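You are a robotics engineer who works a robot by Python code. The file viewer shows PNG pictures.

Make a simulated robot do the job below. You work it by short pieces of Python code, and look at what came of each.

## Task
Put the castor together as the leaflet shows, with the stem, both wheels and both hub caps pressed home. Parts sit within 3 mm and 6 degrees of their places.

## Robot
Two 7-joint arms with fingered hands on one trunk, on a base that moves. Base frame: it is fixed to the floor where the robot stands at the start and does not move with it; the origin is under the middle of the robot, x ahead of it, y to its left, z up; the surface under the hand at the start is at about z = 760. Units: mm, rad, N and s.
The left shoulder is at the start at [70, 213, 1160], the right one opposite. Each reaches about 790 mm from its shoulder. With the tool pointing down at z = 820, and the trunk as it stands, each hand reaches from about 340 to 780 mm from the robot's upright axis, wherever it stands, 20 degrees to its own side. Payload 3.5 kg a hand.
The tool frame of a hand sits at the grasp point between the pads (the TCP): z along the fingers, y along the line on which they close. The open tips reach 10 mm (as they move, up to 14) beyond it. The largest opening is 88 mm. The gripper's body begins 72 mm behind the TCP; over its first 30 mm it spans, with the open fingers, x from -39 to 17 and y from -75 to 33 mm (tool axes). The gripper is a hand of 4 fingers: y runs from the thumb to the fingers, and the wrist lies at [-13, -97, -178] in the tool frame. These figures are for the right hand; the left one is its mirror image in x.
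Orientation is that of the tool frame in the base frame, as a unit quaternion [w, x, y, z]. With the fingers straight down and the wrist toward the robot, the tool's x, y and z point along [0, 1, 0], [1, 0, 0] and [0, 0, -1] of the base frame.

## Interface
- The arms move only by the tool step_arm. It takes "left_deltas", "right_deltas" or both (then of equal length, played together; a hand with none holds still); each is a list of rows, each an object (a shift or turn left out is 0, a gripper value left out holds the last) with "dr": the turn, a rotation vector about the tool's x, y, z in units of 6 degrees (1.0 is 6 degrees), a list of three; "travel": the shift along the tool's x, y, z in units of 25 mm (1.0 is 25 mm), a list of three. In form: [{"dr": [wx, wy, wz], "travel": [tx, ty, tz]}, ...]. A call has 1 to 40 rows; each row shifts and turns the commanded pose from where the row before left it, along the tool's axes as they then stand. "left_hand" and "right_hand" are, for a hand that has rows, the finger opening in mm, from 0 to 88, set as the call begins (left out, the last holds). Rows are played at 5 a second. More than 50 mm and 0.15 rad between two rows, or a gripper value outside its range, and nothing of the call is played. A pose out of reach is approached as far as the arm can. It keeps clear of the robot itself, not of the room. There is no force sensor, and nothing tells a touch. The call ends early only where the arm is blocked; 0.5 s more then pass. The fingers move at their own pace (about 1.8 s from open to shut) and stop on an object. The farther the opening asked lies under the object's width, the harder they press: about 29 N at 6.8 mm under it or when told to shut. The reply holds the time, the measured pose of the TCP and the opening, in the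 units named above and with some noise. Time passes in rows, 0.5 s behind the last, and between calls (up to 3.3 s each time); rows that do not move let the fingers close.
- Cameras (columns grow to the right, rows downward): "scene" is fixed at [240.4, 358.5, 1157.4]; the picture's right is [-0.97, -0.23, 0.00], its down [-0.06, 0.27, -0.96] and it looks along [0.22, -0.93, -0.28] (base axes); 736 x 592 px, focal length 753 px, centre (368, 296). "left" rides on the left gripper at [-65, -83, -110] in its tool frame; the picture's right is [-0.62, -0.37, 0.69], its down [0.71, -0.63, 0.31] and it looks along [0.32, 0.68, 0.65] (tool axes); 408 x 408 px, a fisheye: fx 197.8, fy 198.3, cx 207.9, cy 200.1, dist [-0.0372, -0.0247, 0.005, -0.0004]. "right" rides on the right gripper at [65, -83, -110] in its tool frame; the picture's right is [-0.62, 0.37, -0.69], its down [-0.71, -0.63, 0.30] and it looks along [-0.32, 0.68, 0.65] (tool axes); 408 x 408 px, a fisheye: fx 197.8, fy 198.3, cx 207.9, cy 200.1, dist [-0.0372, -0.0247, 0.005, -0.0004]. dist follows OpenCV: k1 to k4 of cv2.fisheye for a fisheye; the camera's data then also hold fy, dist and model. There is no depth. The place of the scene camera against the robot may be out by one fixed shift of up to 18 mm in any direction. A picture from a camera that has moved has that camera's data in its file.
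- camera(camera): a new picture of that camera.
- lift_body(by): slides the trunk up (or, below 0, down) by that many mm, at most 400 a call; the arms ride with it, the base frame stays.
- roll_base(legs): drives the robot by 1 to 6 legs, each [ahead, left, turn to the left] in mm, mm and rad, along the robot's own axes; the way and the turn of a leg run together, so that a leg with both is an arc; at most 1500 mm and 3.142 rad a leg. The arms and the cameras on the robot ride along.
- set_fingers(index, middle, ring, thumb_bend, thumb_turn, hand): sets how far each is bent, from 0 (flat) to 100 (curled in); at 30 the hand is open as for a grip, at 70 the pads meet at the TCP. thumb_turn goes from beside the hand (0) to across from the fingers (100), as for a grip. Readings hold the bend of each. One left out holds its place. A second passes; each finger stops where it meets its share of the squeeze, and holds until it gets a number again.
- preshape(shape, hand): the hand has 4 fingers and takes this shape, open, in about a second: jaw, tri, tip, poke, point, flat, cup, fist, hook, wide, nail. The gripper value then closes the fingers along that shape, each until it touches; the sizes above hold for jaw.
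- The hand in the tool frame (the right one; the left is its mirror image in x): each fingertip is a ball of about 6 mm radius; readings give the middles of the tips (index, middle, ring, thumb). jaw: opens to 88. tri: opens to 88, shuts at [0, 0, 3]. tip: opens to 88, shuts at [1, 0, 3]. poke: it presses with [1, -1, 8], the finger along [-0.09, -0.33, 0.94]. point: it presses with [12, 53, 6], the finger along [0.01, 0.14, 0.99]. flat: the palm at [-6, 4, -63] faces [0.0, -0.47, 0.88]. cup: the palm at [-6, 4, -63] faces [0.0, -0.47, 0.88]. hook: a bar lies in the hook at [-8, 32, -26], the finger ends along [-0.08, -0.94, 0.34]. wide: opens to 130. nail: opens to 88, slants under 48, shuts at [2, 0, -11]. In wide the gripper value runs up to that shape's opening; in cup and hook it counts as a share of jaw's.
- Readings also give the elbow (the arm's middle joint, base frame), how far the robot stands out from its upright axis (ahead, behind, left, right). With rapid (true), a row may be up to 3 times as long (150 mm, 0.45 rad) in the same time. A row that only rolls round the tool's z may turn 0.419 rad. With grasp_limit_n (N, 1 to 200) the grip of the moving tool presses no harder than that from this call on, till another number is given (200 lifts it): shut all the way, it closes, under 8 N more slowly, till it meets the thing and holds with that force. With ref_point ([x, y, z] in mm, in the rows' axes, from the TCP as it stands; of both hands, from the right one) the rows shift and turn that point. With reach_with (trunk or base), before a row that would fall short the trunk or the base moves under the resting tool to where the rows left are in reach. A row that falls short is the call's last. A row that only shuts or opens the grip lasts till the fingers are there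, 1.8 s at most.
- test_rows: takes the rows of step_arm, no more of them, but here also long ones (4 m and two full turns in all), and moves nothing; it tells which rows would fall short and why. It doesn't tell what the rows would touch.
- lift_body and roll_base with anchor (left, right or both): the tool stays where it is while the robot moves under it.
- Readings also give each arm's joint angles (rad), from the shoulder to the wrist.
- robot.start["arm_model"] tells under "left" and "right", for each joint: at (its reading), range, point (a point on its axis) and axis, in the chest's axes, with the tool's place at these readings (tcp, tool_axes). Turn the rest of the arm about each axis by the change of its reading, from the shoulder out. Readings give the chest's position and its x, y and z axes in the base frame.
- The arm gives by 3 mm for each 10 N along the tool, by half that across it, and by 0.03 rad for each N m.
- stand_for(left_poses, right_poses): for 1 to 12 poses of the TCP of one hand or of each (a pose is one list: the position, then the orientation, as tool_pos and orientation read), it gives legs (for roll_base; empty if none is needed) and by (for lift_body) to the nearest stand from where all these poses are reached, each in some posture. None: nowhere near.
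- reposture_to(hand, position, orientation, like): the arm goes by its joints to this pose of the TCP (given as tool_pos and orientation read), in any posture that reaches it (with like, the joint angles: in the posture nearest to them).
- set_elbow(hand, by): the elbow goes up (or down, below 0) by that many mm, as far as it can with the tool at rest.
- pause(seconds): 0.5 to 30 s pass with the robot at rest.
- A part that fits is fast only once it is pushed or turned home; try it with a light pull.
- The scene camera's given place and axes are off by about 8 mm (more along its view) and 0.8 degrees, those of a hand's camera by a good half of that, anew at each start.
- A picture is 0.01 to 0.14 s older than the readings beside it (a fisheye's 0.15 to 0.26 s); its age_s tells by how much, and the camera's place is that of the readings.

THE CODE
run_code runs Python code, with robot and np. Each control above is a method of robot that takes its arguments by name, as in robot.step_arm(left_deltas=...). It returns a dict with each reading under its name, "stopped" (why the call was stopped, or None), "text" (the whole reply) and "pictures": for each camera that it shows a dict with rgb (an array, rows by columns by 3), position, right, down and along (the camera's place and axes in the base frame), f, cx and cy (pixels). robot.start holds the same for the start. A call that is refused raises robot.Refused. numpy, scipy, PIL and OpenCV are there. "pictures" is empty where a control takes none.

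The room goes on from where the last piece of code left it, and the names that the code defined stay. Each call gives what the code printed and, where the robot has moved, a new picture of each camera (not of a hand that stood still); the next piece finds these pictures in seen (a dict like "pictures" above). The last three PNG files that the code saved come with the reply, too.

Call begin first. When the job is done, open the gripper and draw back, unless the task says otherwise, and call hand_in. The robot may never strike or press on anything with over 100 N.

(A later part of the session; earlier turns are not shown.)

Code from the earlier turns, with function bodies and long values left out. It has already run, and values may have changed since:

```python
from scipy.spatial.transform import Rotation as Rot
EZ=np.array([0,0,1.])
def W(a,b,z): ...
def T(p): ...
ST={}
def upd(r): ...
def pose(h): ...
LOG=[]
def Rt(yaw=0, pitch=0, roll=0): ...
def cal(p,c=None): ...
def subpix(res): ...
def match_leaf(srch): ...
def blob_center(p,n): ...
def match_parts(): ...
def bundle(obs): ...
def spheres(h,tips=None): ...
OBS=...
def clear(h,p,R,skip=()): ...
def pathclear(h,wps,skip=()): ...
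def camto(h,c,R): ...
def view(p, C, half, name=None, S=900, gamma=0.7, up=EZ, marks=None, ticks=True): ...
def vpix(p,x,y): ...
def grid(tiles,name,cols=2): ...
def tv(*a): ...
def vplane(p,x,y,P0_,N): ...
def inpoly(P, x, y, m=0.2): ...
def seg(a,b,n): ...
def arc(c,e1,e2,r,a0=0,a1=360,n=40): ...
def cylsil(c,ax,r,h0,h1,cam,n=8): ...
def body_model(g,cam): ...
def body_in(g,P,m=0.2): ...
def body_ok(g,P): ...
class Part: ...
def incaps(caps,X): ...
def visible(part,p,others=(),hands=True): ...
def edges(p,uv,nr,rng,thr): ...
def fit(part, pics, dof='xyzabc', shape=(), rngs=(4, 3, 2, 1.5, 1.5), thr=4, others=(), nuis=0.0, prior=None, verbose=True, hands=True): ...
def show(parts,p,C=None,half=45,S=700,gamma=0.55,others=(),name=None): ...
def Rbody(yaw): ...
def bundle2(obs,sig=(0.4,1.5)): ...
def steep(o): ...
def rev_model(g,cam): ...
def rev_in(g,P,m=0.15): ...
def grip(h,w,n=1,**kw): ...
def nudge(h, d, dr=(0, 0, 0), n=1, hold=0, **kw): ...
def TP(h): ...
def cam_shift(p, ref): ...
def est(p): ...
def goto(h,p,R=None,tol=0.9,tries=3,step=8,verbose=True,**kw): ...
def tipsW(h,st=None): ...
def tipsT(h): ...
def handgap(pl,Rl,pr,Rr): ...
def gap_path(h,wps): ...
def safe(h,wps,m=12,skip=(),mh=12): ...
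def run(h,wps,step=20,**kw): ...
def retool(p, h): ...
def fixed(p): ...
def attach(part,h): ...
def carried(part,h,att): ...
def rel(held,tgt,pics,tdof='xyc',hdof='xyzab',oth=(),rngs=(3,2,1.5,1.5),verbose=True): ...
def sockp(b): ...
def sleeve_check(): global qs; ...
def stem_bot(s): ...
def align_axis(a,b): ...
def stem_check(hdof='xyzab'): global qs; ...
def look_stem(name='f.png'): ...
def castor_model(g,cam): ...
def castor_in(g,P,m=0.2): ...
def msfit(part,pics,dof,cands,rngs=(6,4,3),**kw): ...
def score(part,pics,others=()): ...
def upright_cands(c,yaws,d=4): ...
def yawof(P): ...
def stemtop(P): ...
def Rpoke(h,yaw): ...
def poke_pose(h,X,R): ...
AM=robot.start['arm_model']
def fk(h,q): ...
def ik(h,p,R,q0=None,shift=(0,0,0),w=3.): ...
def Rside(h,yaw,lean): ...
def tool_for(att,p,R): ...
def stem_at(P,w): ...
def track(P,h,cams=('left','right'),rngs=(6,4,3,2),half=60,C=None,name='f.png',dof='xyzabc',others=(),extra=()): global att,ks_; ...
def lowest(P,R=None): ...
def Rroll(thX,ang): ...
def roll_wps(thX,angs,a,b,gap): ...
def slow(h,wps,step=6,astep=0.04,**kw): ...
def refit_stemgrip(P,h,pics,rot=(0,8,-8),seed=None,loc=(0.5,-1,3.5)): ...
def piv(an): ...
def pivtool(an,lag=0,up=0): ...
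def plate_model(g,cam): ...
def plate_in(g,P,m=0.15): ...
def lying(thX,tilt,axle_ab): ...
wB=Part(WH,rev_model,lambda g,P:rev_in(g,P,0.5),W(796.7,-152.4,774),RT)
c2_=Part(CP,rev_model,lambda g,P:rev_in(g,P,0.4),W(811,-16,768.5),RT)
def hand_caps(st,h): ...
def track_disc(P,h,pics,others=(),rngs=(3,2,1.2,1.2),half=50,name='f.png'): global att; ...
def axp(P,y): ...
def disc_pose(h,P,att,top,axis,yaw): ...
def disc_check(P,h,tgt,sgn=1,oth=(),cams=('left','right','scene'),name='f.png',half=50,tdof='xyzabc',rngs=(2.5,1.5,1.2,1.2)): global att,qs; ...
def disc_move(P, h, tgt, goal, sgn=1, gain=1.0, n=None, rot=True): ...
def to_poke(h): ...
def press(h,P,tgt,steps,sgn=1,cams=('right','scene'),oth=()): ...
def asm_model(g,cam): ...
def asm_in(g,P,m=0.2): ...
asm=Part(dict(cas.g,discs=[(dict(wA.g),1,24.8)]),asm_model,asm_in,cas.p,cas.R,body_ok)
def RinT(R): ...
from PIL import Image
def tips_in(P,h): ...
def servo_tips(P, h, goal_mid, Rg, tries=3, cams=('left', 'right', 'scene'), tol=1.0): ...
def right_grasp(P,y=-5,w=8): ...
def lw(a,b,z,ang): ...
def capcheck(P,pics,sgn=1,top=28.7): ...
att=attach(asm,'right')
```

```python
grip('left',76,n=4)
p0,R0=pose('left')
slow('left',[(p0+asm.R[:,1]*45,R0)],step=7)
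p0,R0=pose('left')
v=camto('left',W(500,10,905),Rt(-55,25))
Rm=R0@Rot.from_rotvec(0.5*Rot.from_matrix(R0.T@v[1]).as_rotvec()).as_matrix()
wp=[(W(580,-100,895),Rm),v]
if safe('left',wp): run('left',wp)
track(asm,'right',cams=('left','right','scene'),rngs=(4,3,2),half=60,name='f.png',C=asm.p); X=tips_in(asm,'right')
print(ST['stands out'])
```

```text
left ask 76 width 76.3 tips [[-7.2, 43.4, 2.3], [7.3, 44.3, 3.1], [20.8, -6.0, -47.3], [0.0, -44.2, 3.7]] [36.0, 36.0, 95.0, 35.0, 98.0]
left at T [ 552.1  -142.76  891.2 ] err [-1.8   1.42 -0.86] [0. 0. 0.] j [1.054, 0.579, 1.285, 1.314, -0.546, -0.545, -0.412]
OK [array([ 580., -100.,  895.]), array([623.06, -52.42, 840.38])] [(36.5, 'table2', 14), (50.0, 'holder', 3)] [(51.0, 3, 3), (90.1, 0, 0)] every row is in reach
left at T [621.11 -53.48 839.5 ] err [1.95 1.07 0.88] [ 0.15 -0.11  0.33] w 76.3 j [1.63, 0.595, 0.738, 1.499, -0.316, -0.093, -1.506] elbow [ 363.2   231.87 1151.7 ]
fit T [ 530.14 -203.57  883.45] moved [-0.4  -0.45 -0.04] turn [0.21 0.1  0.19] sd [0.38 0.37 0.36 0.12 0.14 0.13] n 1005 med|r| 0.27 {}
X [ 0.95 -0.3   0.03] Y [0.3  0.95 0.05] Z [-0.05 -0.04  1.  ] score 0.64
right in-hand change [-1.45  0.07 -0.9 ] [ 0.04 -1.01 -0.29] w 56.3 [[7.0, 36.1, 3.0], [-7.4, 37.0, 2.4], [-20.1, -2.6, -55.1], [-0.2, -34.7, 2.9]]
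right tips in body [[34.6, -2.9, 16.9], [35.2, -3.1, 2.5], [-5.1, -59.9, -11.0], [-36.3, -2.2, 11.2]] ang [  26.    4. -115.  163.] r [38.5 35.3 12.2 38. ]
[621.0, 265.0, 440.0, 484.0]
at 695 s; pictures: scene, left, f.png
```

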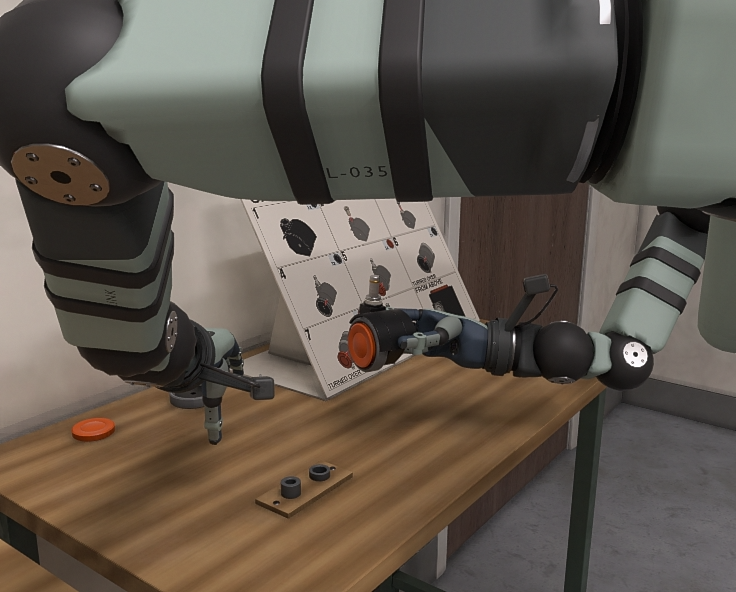

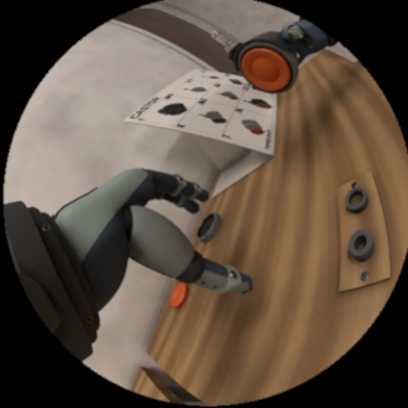

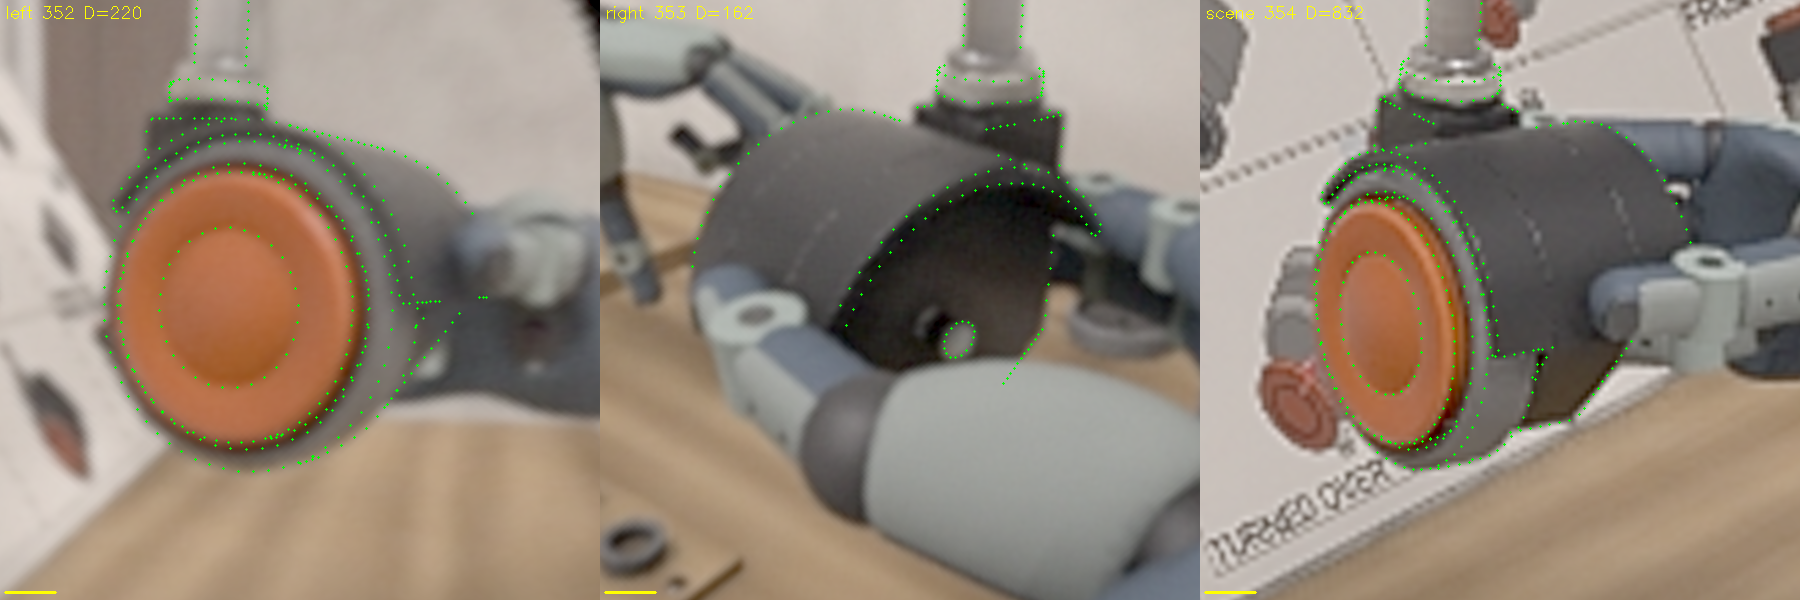

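```python
thB=-20
def rw(a,b,z,ang): return tool_for(att,W(a,b,z),Rroll(thB,ang))
wp=[rw(525,-205,850,-5),rw(515,-205,825,-18),rw(508,-203,812,-35),rw(503,-201,810,-60),rw(500,-200,800,-90)]
if safe('right',wp,m=10):
    slow('right',wp[:3],step=6,astep=0.06)
    track(asm,'right',cams=('left','right','scene'),rngs=(5,4,3,2),half=60,name='e.png',C=asm.p); X=tips_in(asm,'right'); print('lowest',T(asm.p)[2]+lowest(asm))
```

```text
OK [array([ 521.94, -208.66,  861.03]), array([ 512.83, -206.22,  836.76]), array([ 507.03, -200.91,  823.8 ]), array([ 503.69, -194.37,  820.  ]), array([ 502.1 , -189.48,  805.43])] [(44.3, 'table', 13), (44.3, 'table', 13), (44.7, 'table', 8), (44.7, 'table', 8), (35.2, 'table', 3)] [(132.9, 4, 1), (137.3, 0, 0), (139.2, 0, 0), (137.2, 0, 0), (74.6, 15, 15)] every row is in reach
right at T [ 508.76 -202.69  823.1 ] err [-1.73  1.78  0.7 ] [0.19 0.18 0.36] j [1.218, 0.82, 0.874, 2.053, -0.721, 0.731, -0.806]
fit T [ 510.02 -203.12  811.64] moved [-0.2  -0.45  0.13] turn [ 0.07 -0.02  0.09] sd [0.39 0.39 0.38 0.14 0.14 0.15] n 871 med|r| 0.26 {}
X [ 0.94 -0.35 -0.  ] Y [ 0.28  0.76 -0.59] Z [0.21 0.55 0.81] score 0.60
right in-hand change [ 0.91 -0.3   1.16] [ 0.05 -1.09  0.44] w 57.3 [[5.6, 35.7, 4.1], [-8.6, 36.8, 3.5], [-20.1, -2.6, -55.1], [0.3, -33.9, 2.3]]
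right tips in body [[34.4, -3.2, 14.8], [35.3, -3.2, 0.6], [-4.9, -60.8, -13.2], [-35.3, -4.1, 10.4]] ang [  23.    1. -110.  164.] r [37.4 35.3 14.  36.8]
lowest 773.2871439689484
at 699 s; pictures: scene, right, e.png
```

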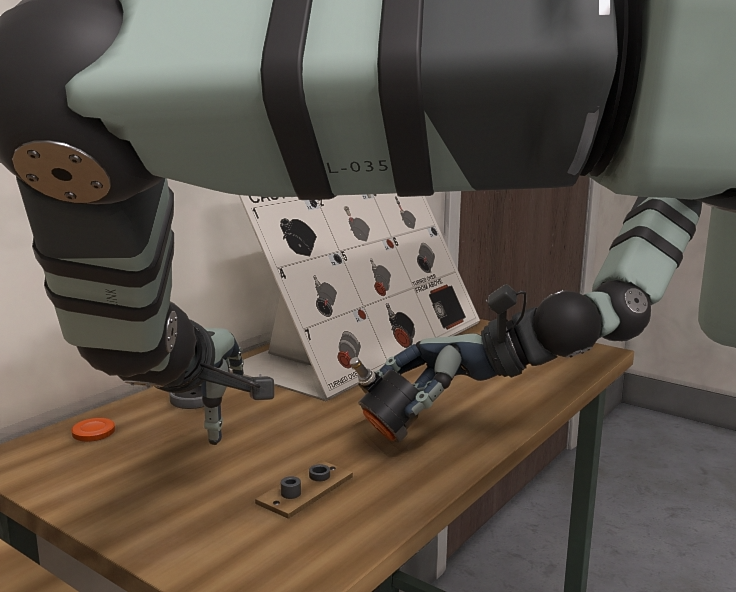

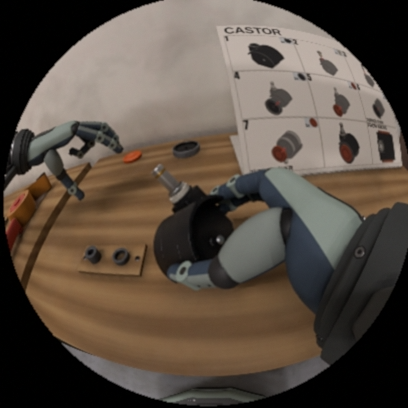

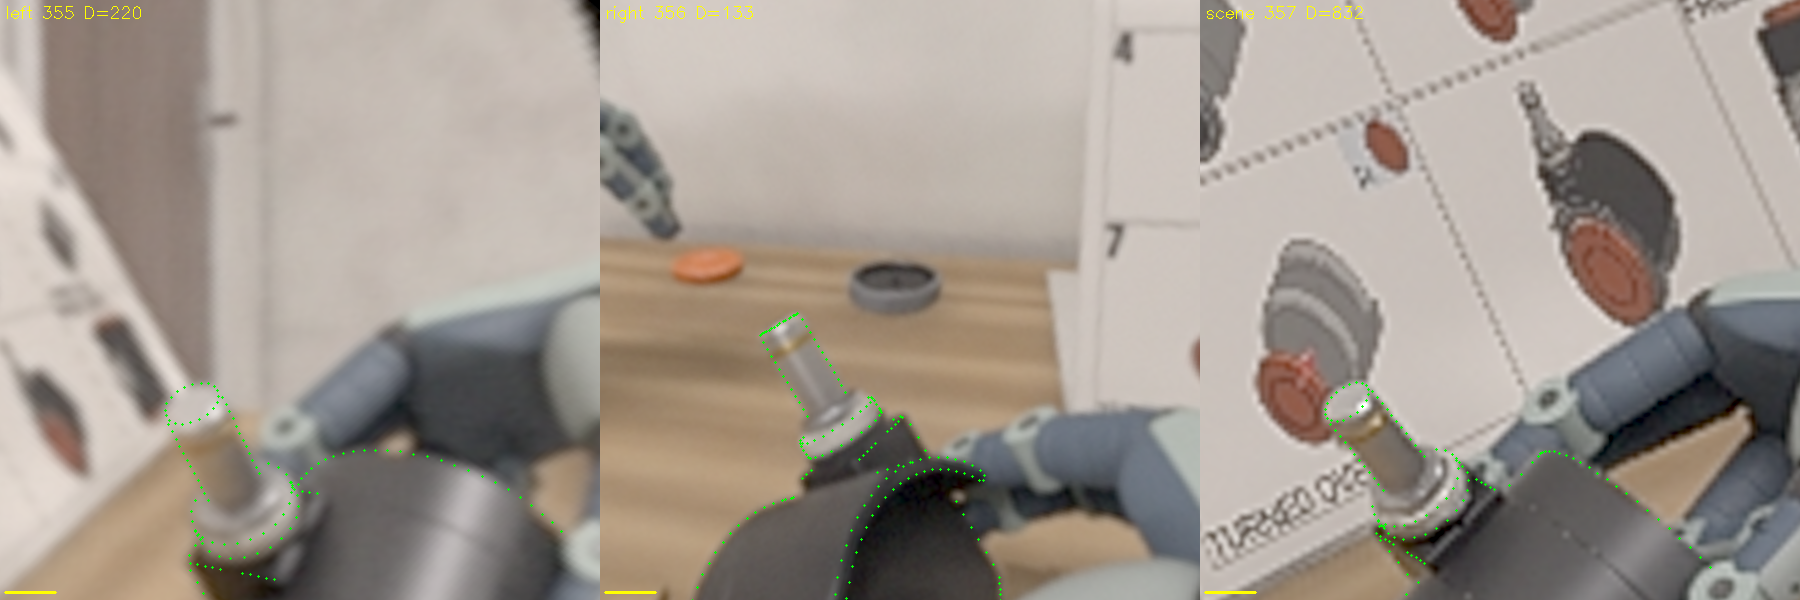

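```python
wp=[rw(503,-201,808,-60),rw(500,-200,801,-90)]
if safe('right',wp,m=10):
    slow('right',wp,step=6,astep=0.06)
    track(asm,'right',cams=('left','right','scene'),rngs=(5,4,3,2),half=60,name='e.png',C=W(500,-200,800)); X=tips_in(asm,'right'); print('lowest',T(asm.p)[2]+lowest(asm))
```

```text
OK [array([ 503.31, -195.93,  818.59]), array([ 501.9 , -190.57,  807.74])] [(44.0, 'table', 1), (37.2, 'table', 1)] [(139.8, 0, 0), (79.3, 15, 15)] every row is in reach
right at T [ 499.26 -190.23  806.7 ] err [ 2.64 -0.33  1.04] [-0.13 -0.15 -0.4 ] j [1.642, 0.124, 1.11, 1.894, 1.471, 0.644, 0.679]
fit T [ 498.73 -199.09  800.41] moved [ 0.41 -0.29 -0.27] turn [-0.01  0.07  0.18] sd [0.4  0.41 0.41 0.15 0.18 0.22] n 645 med|r| 0.25 {}
X [ 0.95 -0.32  0.  ] Y [ 0.  0. -1.] Z [0.32 0.95 0.  ] score 0.53
right in-hand change [ 0.89  1.03 -0.61] [-0.32  0.04 -0.88] w 56.7 [[7.4, 35.5, 3.8], [-6.5, 36.9, 2.9], [-20.1, -2.6, -55.1], [0.3, -33.9, 2.3]]
right tips in body [[33.4, -2.7, 15.3], [34.4, -3.0, 1.3], [-5.7, -60.2, -13.9], [-36.2, -3.7, 10.1]] ang [  25.    2. -112.  164.] r [36.7 34.4 15.  37.6]
lowest 771.6047810600984
at 703 s; pictures: scene, right, e.png
```

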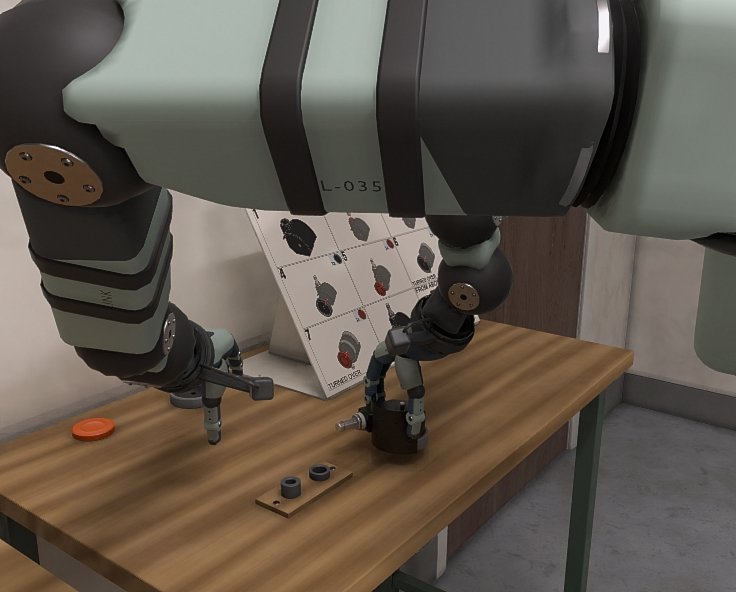

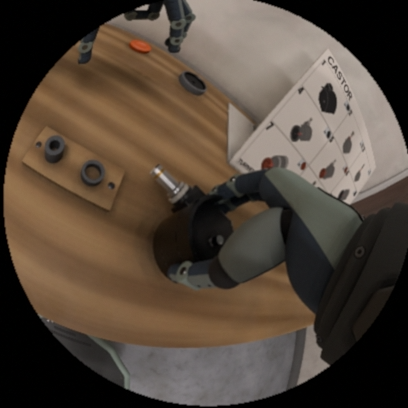

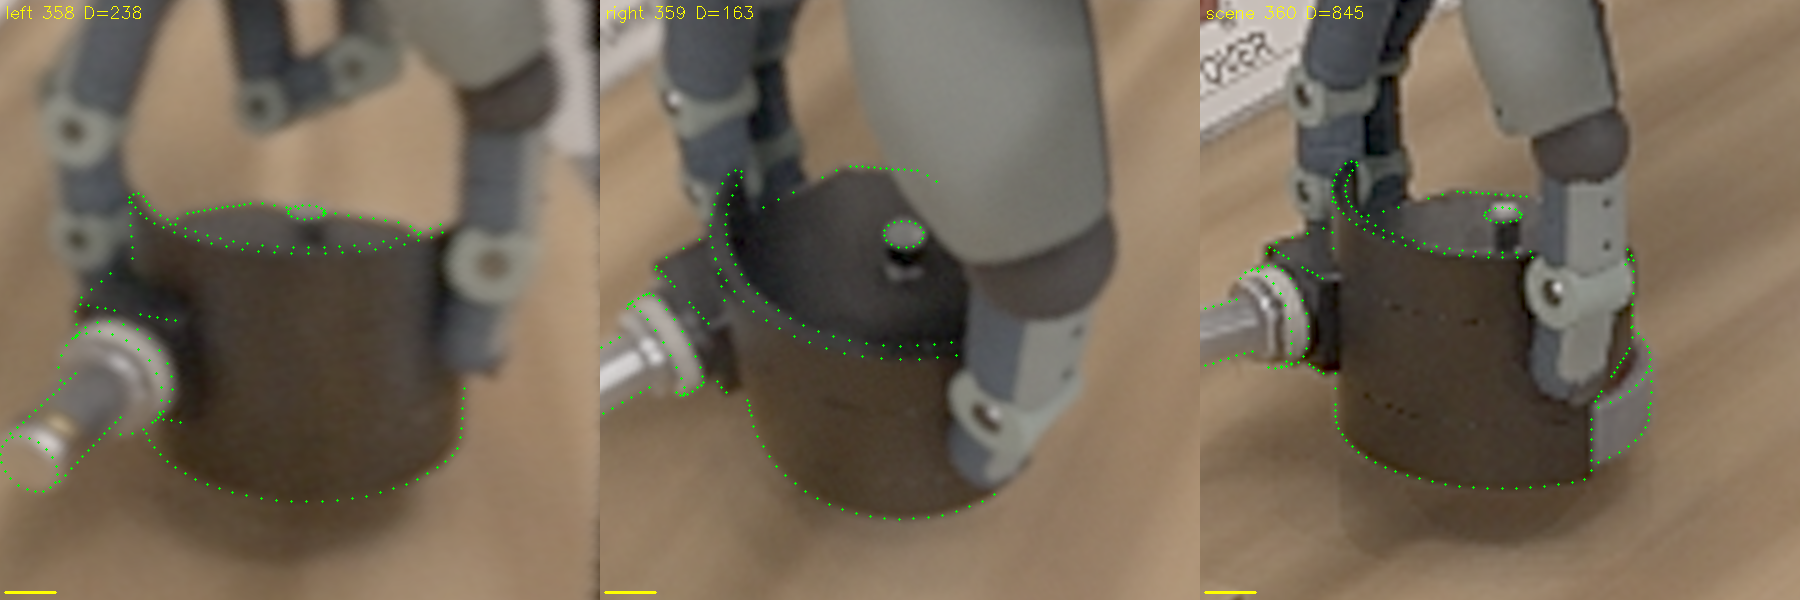

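```python
dz=789.2-T(asm.p)[2]
nudge('right',(0,0,dz+2.5),n=5,hold=1)
track(asm,'right',cams=('left','right','scene'),rngs=(4,3,2),half=60,name='e.png',C=W(500,-200,790)); print('lowest',T(asm.p)[2]+lowest(asm))
dz=789.0-T(asm.p)[2]
nudge('right',(0,0,dz-0.8),n=4,hold=2)
track(asm,'right',cams=('left','right','scene'),rngs=(4,3,2),half=60,name='f.png',C=W(500,-200,790)); print('lowest',T(asm.p)[2]+lowest(asm))
```

```text
fit T [ 498.99 -198.06  792.43] moved [ 0.24 -0.15 -0.36] turn [0.12 0.12 0.3 ] sd [0.4  0.41 0.41 0.15 0.19 0.22] n 627 med|r| 0.25 {}
X [ 0.95 -0.31  0.01] Y [ 0.01 -0.   -1.  ] Z [0.31 0.95 0.  ] score 0.53
right in-hand change [-0.07 -0.7   0.17] [-0.08 -0.   -0.76] w 56.7 [[7.4, 35.5, 3.8], [-6.5, 36.9, 2.9], [-20.1, -2.6, -55.1], [0.7, -33.6, 3.8]]
lowest 763.604544973757
fit T [ 497.92 -199.36  789.12] moved [-0.54  0.78  0.73] turn [-0.01  0.47 -0.33] sd [0.4  0.41 0.41 0.15 0.19 0.22] n 632 med|r| 0.25 {}
X [ 0.95 -0.32  0.  ] Y [ 0. -0. -1.] Z [ 0.32  0.95 -0.  ] score 0.55
right in-hand change [ 0.25 -1.   -1.28] [ 0.13 -0.12  0.62] w 56.4 [[7.4, 35.5, 3.8], [-6.5, 36.9, 2.9], [-20.1, -2.6, -55.1], [0.7, -33.6, 3.8]]
lowest 760.3324039897369
at 707 s; pictures: scene, right, e.png, f.png
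```

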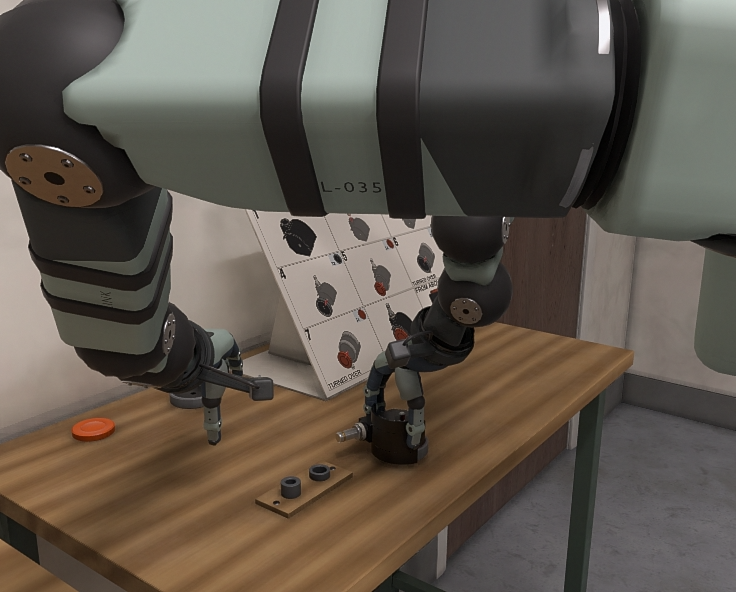

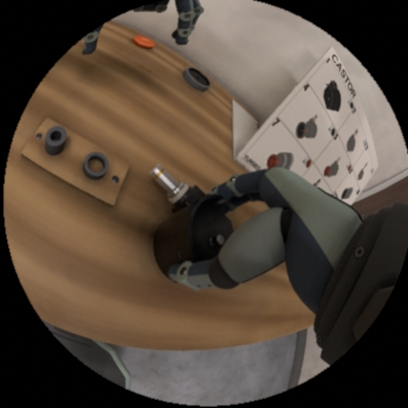

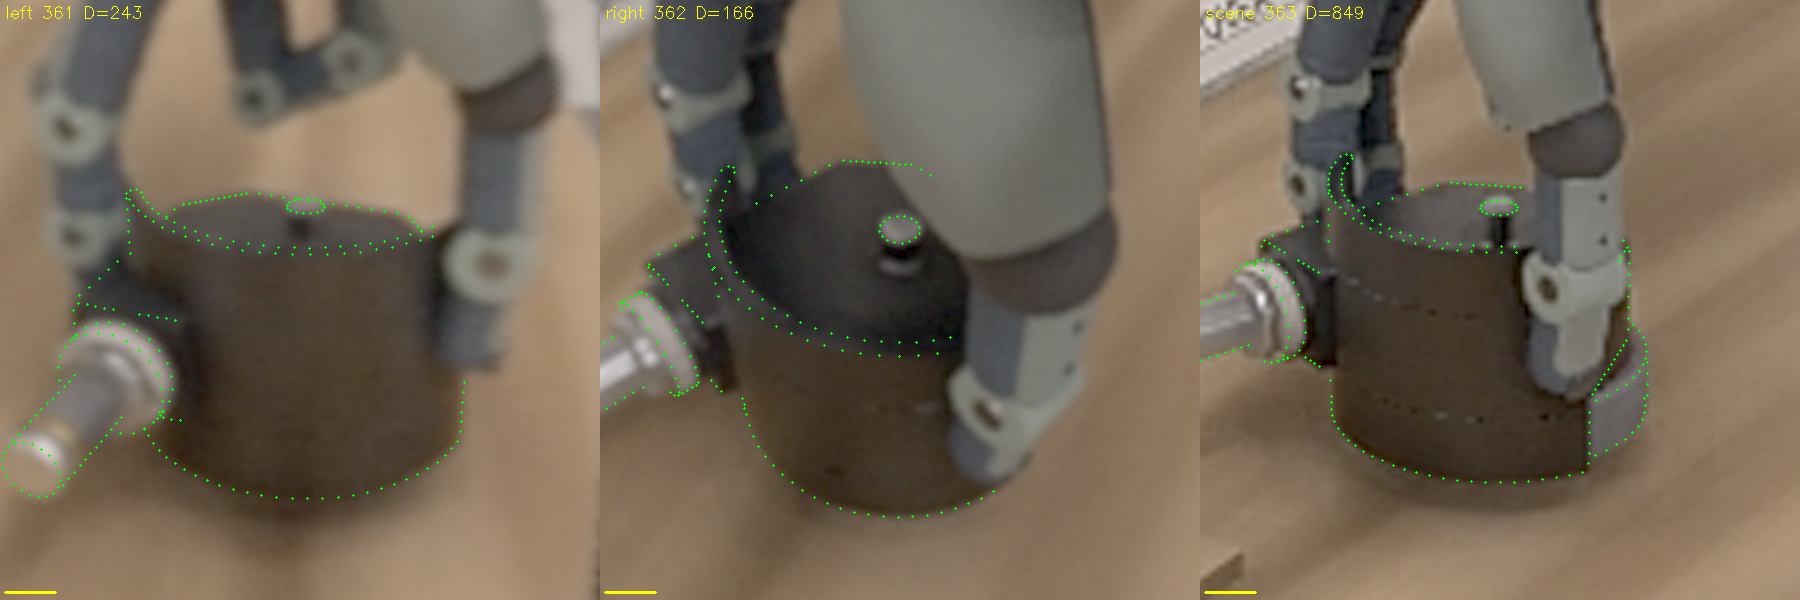

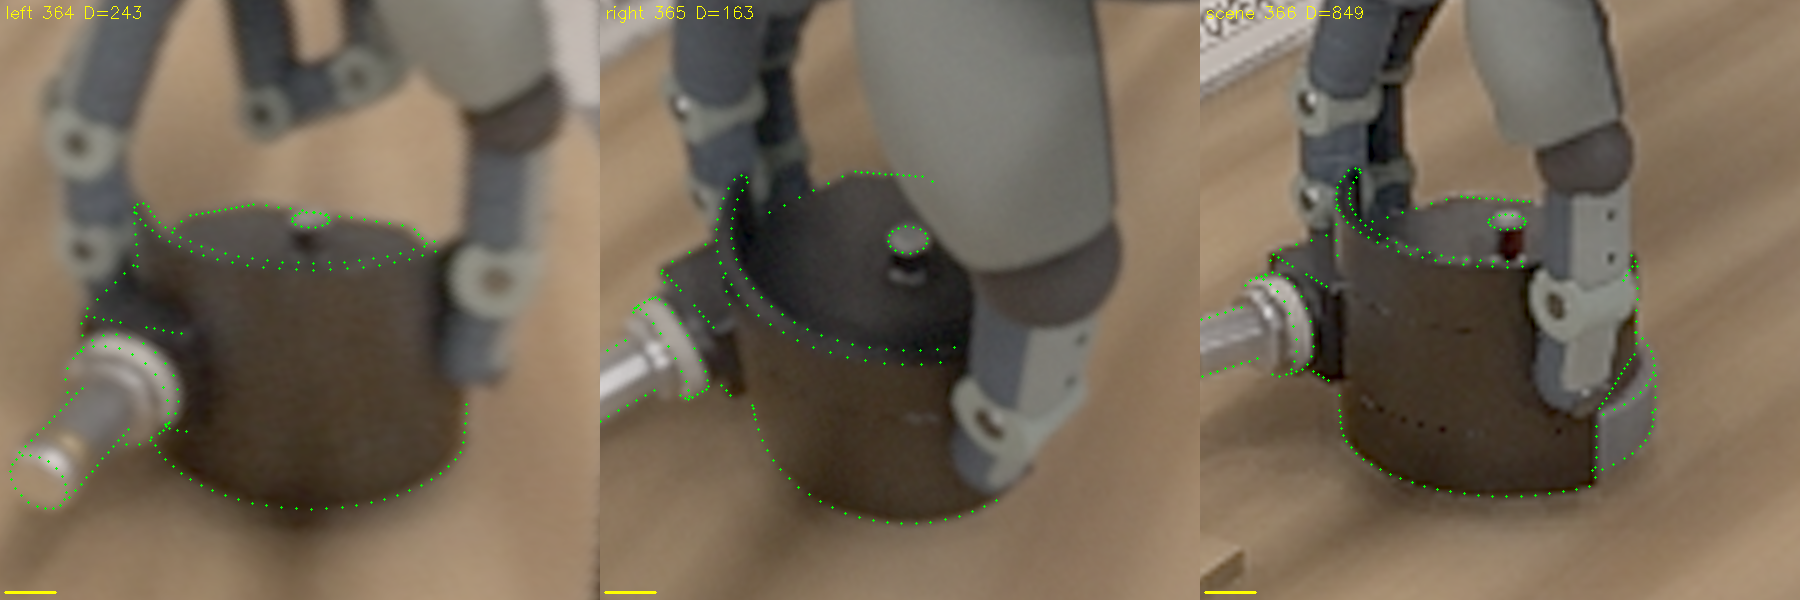

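```python
grip('right',56,n=3,grasp_limit_n=8); grip('right',68,n=4)
track(asm,None,cams=('left','right','scene'),rngs=(4,3,2),half=60,name='e.png',C=W(500,-200,790)); tips_in(asm,'right')
```

```text
right ask 56 width 60.2 tips [[6.6, 36.8, 3.0], [-6.2, 38.5, 3.2], [-21.0, -6.1, -51.8], [0.2, -35.0, 2.6]] [41.0, 41.0, 99.0, 44.0, 99.0]
right ask 68 width 68.0 tips [[6.9, 39.8, 2.7], [-7.4, 40.1, 3.4], [-20.7, -6.3, -46.8], [-0.4, -40.5, 1.5]] [39.0, 39.0, 95.0, 40.0, 99.0]
fit T [ 498.03 -199.5   789.26] moved [-0.45  0.83  0.71] turn [-0.05  0.57 -0.47] sd [0.41 0.41 0.41 0.14 0.19 0.22] n 628 med|r| 0.26 {}
X [ 0.95 -0.31 -0.  ] Y [-0. -0. -1.] Z [ 0.31  0.95 -0.  ] score 0.56
right tips in body [[37.9, -2.7, 14.3], [37.6, -1.2, 0.1], [-9.6, -50.4, -14.1], [-42.7, -3.0, 10.0]] ang [  21.    0. -124.  167.] r [40.5 37.6 17.  43.8]
at 711 s; pictures: scene, right, e.png
```

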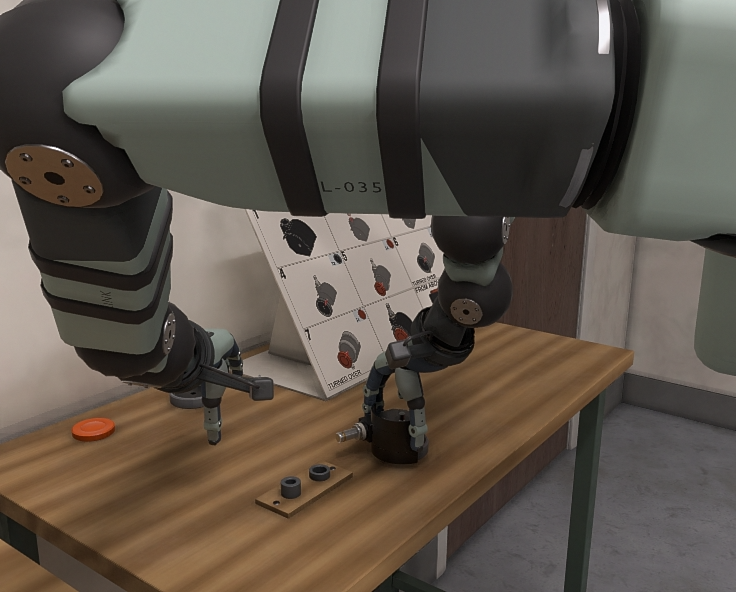

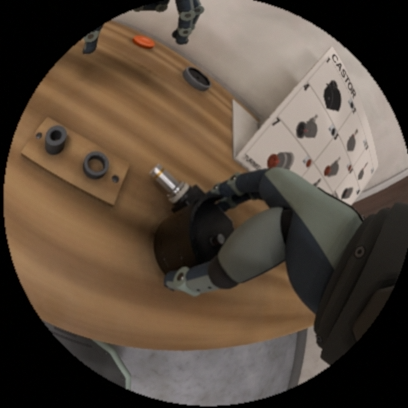

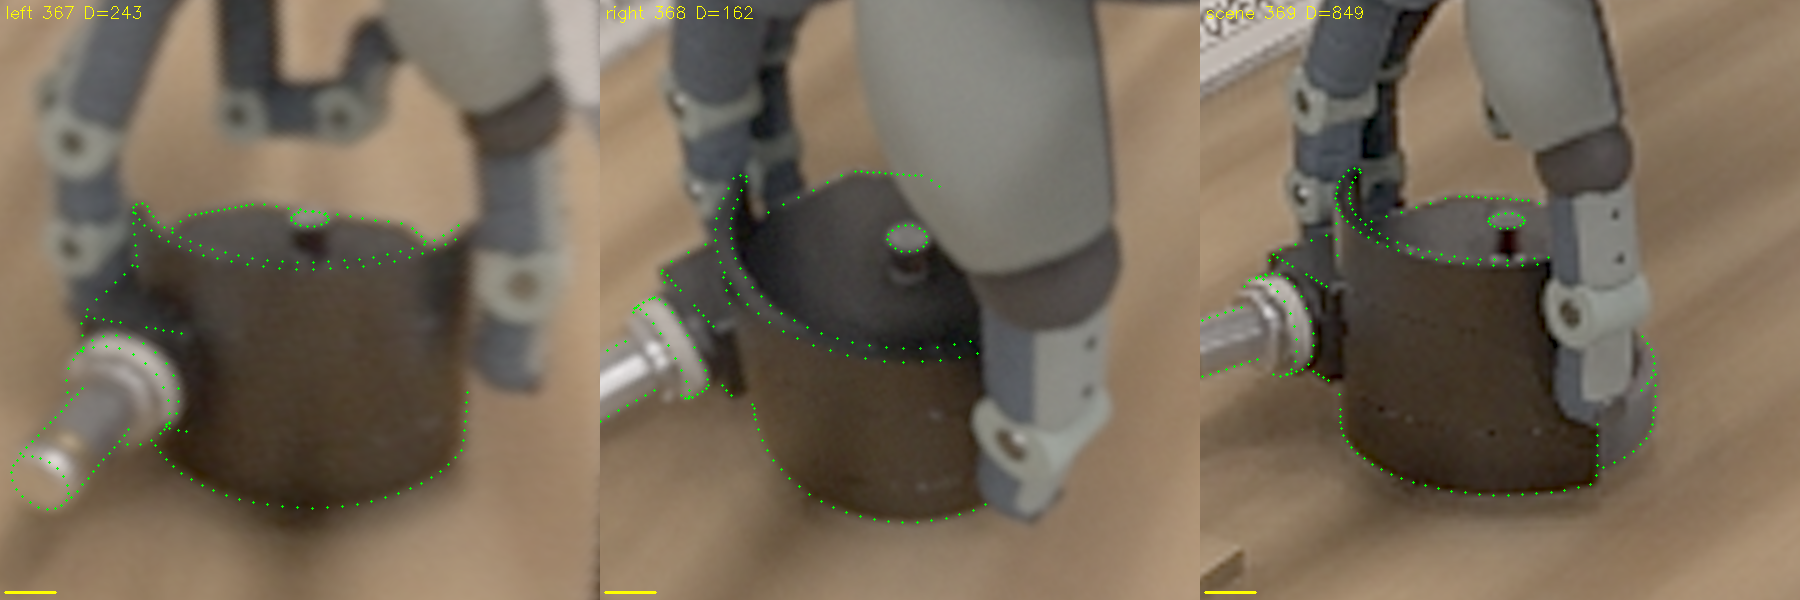

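```python
grip('right',82,n=3)
p0,R0=pose('right'); slow('right',[(p0+EZ*62,R0)],step=6)
OBS['body']=(asm.p.copy(),36,815); OBS['stem']=(stem_at(asm,55),22,797)
grip('right',9,n=1)
p0,R0=pose('right'); VB=camto('right',W(481,-303,882),Rt(58,25))
Rm=R0@Rot.from_rotvec(0.5*Rot.from_matrix(R0.T@VB[1]).as_rotvec()).as_matrix()
wp=[(W(550,-235,870),Rm),(VB[0]+EZ*30,VB[1]),VB]
if safe('right',wp): run('right',wp)
track(asm,None,cams=('left','right','scene'),rngs=(4,3,2),half=60,name='e.png',C=W(500,-200,790))
for yaw in(-7,-20):
    for nm,P,z in(('wB',wB,773),('c2',c2_,769)):
        p=P.p.copy(); p[2]=z; print(nm,yaw,ik('left',p,Rt(yaw)),ik('left',p,Rt(yaw),shift=(60,0,0)))
print(ST['trunk travel left (down, up)'],ST['chest position'])
```

```text
right ask 82 width 81.1 tips [[8.3, 46.6, 2.6], [-7.5, 45.8, 3.0], [-20.7, -6.3, -46.8], [0.9, -47.1, 2.3]] [32.0, 33.0, 95.0, 33.0, 97.0]
right at T [ 499.37 -189.97  855.1 ] err [-0.66 -0.5   0.9 ] [0. 0. 0.] j [1.97, -0.002, 0.901, 2.011, 1.223, 0.412, 0.794]
right ask 9 width 10.3 tips [[6.9, 10.1, 2.2], [-6.8, 9.7, 2.7], [-20.7, -6.3, -46.8], [0.3, -10.5, 2.5]] [66.0, 67.0, 95.0, 65.0, 100.0]
OK [array([ 550., -235.,  870.]), array([ 600.62, -234.23,  847.38]), array([ 600.62, -234.23,  817.38])] [(29.8, 'body', 1), (47.1, 'body', 3), (43.7, 'table', 3)] [(97.7, 15, 15), (104.1, 4, 4), (101.7, 0, 4)] every row is in reach
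right at T [ 600.45 -236.59  817.1 ] err [0.17 2.36 0.28] [ 0.07 -0.17 -0.04] w 7.4 j [1.691, 0.555, 0.426, 1.504, -0.595, -0.093, -1.44] elbow [ 373.7  -485.48 1159.2 ]
fit T [ 497.98 -199.93  789.03] moved [ 0.05 -0.63  0.15] turn [-0.05  0.03  0.17] sd [0.37 0.38 0.37 0.13 0.13 0.18] n 759 med|r| 0.25 {}
X [ 0.95 -0.31  0.01] Y [ 0.   -0.02 -1.  ] Z [ 0.31  0.95 -0.01] score 0.61
wB -7 {'err': 58.5, 'q': array([ 1.3 , -0.37, -0.37,  0.2 , -0.  , -0.36,  0.42]), 'margin': 0.04, 'elbow': array([ 373.75,  -10.17, 1055.04])} {'err': 13.2, 'q': array([ 1.29, -0.4 , -0.39,  0.2 ,  0.  , -0.47,  0.44]), 'margin': 0.0, 'elbow': array([ 369.94,  -19.81, 1054.55])}
c2 -7 {'err': 45.5, 'q': array([ 1.31, -0.13, -0.06,  0.2 , -0.  , -0.35,  0.03]), 'margin': 0.16, 'elbow': array([ 386.78,   48.15, 1052.99])} {'err': 0.2, 'q': array([ 1.39, -0.13,  0.1 ,  0.37,  0.09, -0.37, -0.13]), 'margin': 0.27, 'elbow': array([ 393.85,   44.24, 1075.83])}
wB -20 {'err': 59.1, 'q': array([ 1.31, -0.31, -0.07,  0.2 , -0.  , -0.33, -0.04]), 'margin': 0.09, 'elbow': array([ 376.33,   -2.63, 1055.14])} {'err': 13.3, 'q': array([ 1.3 , -0.34, -0.09,  0.2 ,  0.  , -0.43, -0.01]), 'margin': 0.06, 'elbow': array([ 373.69,  -10.06, 1054.79])}
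c2 -20 {'err': 49.3, 'q': array([ 1.31, -0.08,  0.24,  0.2 , -0.  , -0.37, -0.43]), 'margin': 0.16, 'elbow': array([ 387.83,   56.3 , 1053.4 ])} {'err': 2.4, 'q': array([ 1.32, -0.07,  0.24,  0.23,  0.  , -0.47, -0.43]), 'margin': 0.19, 'elbow': array([ 388.96,   56.98, 1056.29])}
[-720.0, 120.0] [-9.8, -140.7, 1157.4]
at 721 s; pictures: scene, right, e.png
```

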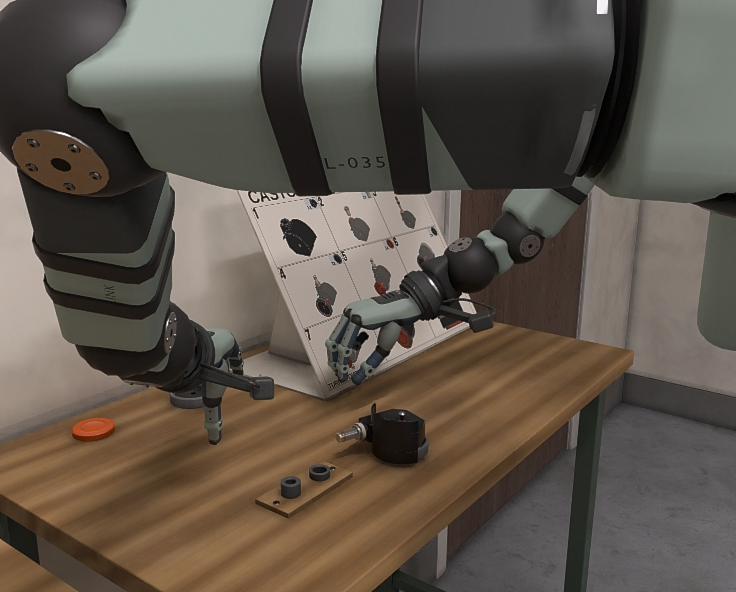

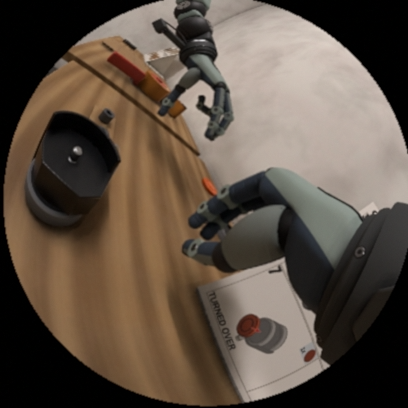

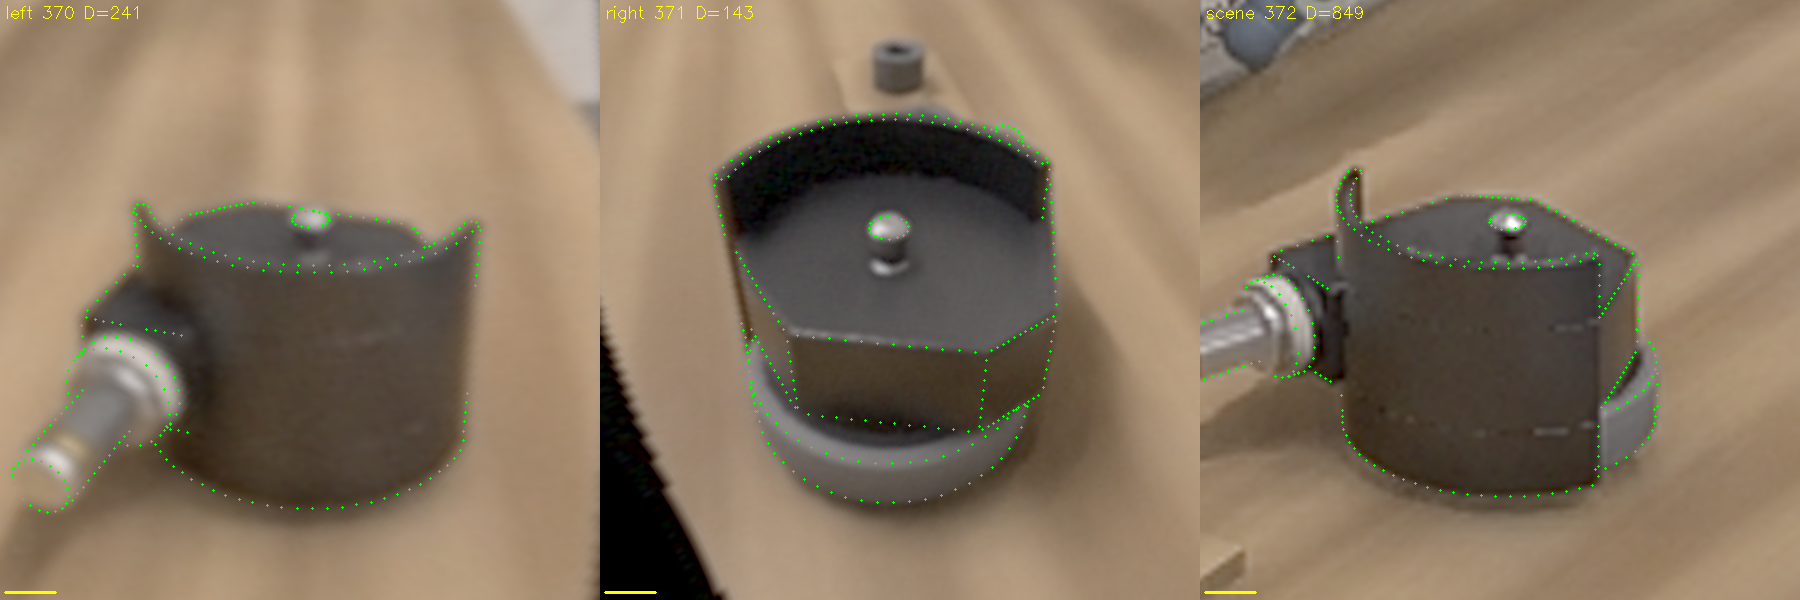

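```python
qL=[1.75,0.2,0.9,1.8,0.6,0.55,-0.5]
def lp(P,z): p=P.p.copy(); p[2]=z; return p
for sh in [(100,0,0),(120,0,0),(80,-80,0),(100,-80,0),(80,-120,0),(80,-80,-60),(60,-100,-80),(100,-60,-40)]:
    out=[]
    for nm,h,p,R,q in[('wB','left',lp(wB,773),Rt(-7),[1.4,0,0.3,0.8,0.2,-0.2,-0.2]),('c2','left',lp(c2_,769),Rt(-7),[1.4,0,0.3,0.8,0.2,-0.2,-0.2]),('ins','left',W(498,-200,815),Rt(-5),qL),('poke','left',W(498,-200,823),Rpoke('left',-25),qL),('view','right',VB[0],VB[1],None)]:
        s=ik(h,p,R,q0=q,shift=sh); out.append('%s e%.0f m%.2f el%.2f'%(nm,s['err'],s['margin'],s['q'][3]))
    print(sh,out)
def pl_(p,R): 
    q=Rot.from_matrix(R).as_quat(); return [float(x) for x in p]+[float(q[3]),float(q[0]),float(q[1]),float(q[2])]
r=robot.stand_for(left_poses=[pl_(lp(wB,773),Rt(-7)),pl_(lp(c2_,769),Rt(-7)),pl_(W(498,-200,815),Rt(-5))],right_poses=[pl_(*VB)]); print(r['text'])
for k in LOG[:400]:
    pass
print(AM['left']['range'])
```

```text
(100, 0, 0) ['wB e0 m0.26 el0.48', 'c2 e0 m0.59 el0.83', 'ins e0 m0.01 el1.93', 'poke e0 m0.34 el2.18', 'view e0 m0.60 el1.91']
(120, 0, 0) ['wB e0 m0.34 el0.73', 'c2 e0 m0.66 el1.01', 'ins e0 m0.00 el1.96', 'poke e0 m0.30 el2.21', 'view e0 m0.53 el1.99']
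(80, -80, 0) ['wB e0 m0.41 el0.62', 'c2 e0 m0.66 el0.72', 'ins e0 m0.22 el2.13', 'poke e0 m0.24 el2.27', 'view e0 m0.67 el1.84']
(100, -80, 0) ['wB e0 m0.51 el0.85', 'c2 e0 m0.75 el0.92', 'ins e0 m0.15 el2.19', 'poke e0 m0.18 el2.33', 'view e0 m0.60 el1.92']
(80, -120, 0) ['wB e0 m0.53 el0.75', 'c2 e0 m0.68 el0.72', 'ins e0 m0.28 el2.23', 'poke e0 m0.18 el2.34', 'view e0 m0.70 el1.82']
(80, -80, -60) ['wB e0 m0.48 el0.83', 'c2 e0 m0.73 el0.91', 'ins e0 m0.25 el2.25', 'poke e0 m0.08 el2.44', 'view e0 m0.53 el1.99']
(60, -100, -80) ['wB e0 m0.45 el0.72', 'c2 e0 m0.68 el0.76', 'ins e0 m0.24 el2.27', 'poke e0 m0.06 el2.45', 'view e0 m0.58 el1.93']
(100, -60, -40) ['wB e0 m0.48 el0.90', 'c2 e0 m0.75 el1.03', 'ins e0 m0.13 el2.22', 'poke e0 m0.11 el2.41', 'view e0 m0.49 el2.02']
legs: [[150.0, -75.0, 0.0], [0.0, 0.0, -0.262]]
by: 0.0
[[-1.15192, 2.96706], [-0.40143, 2.56563], [-2.56563, 2.56563], [0.03491, 2.51327], [-1.46608, 1.46608], [-2.00713, 2.00713], [-3.00197, 3.00197]]
at 721 s; pictures: scene
```

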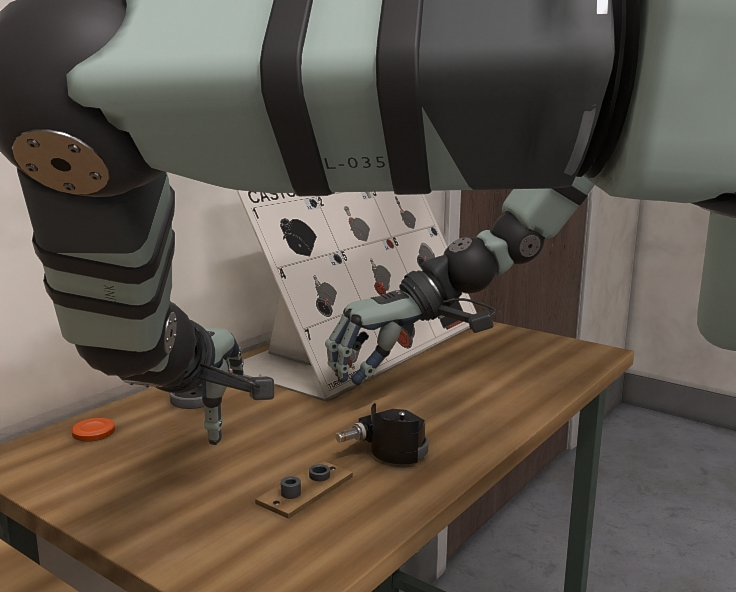

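```python
import inspect
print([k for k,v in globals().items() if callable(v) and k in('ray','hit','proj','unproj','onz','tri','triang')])
s=cal(LOG[-1]); 
def sray(u,v,s=s): d=s['along']+s['right']*(u-s['cx'])/s['f']+s['down']*(v-s['cy'])/s['f']; return T(s['position']),T(d)
o,d=sray(633,353); print('corner',o+d*(760-o[2])/d[2])
for uv in[(592,420),(575,585)]:
    o,d=sray(*uv); print('leg',uv,[ (o+d*(a-o[0])/d[0]).round(0) for a in(420,450)])
for uv in[(395,575),(435,590)]:
    o,d=sray(*uv); print('bar',uv,[ (o+d*(z-o[2])/d[2]).round(0) for z in(150,250,350)])
st0=robot.start; print(st0['stands out'])
k=[p for p in LOG[355:370] if p['cam']=='right']
Image.fromarray(np.hstack([(255*(p['rgb']/255.)**0.6).astype(np.uint8) for p in (k[0],k[1],LOG[341])])).resize((1836,612),Image.BICUBIC).save('f.png')
Image.fromarray((255*(LOG[-1]['rgb'][392:,300:]/255.)**0.6).astype(np.uint8)).resize((1308,600),Image.BICUBIC).save('e.png')
```

```text
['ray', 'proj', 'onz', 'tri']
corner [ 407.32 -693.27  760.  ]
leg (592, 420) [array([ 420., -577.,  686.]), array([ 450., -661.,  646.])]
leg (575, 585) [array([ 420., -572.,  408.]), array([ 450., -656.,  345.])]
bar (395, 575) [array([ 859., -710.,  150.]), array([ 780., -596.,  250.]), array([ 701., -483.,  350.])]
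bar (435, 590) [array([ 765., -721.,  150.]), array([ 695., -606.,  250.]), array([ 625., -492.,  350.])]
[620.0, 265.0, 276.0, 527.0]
at 721 s; pictures: f.png, e.png
```

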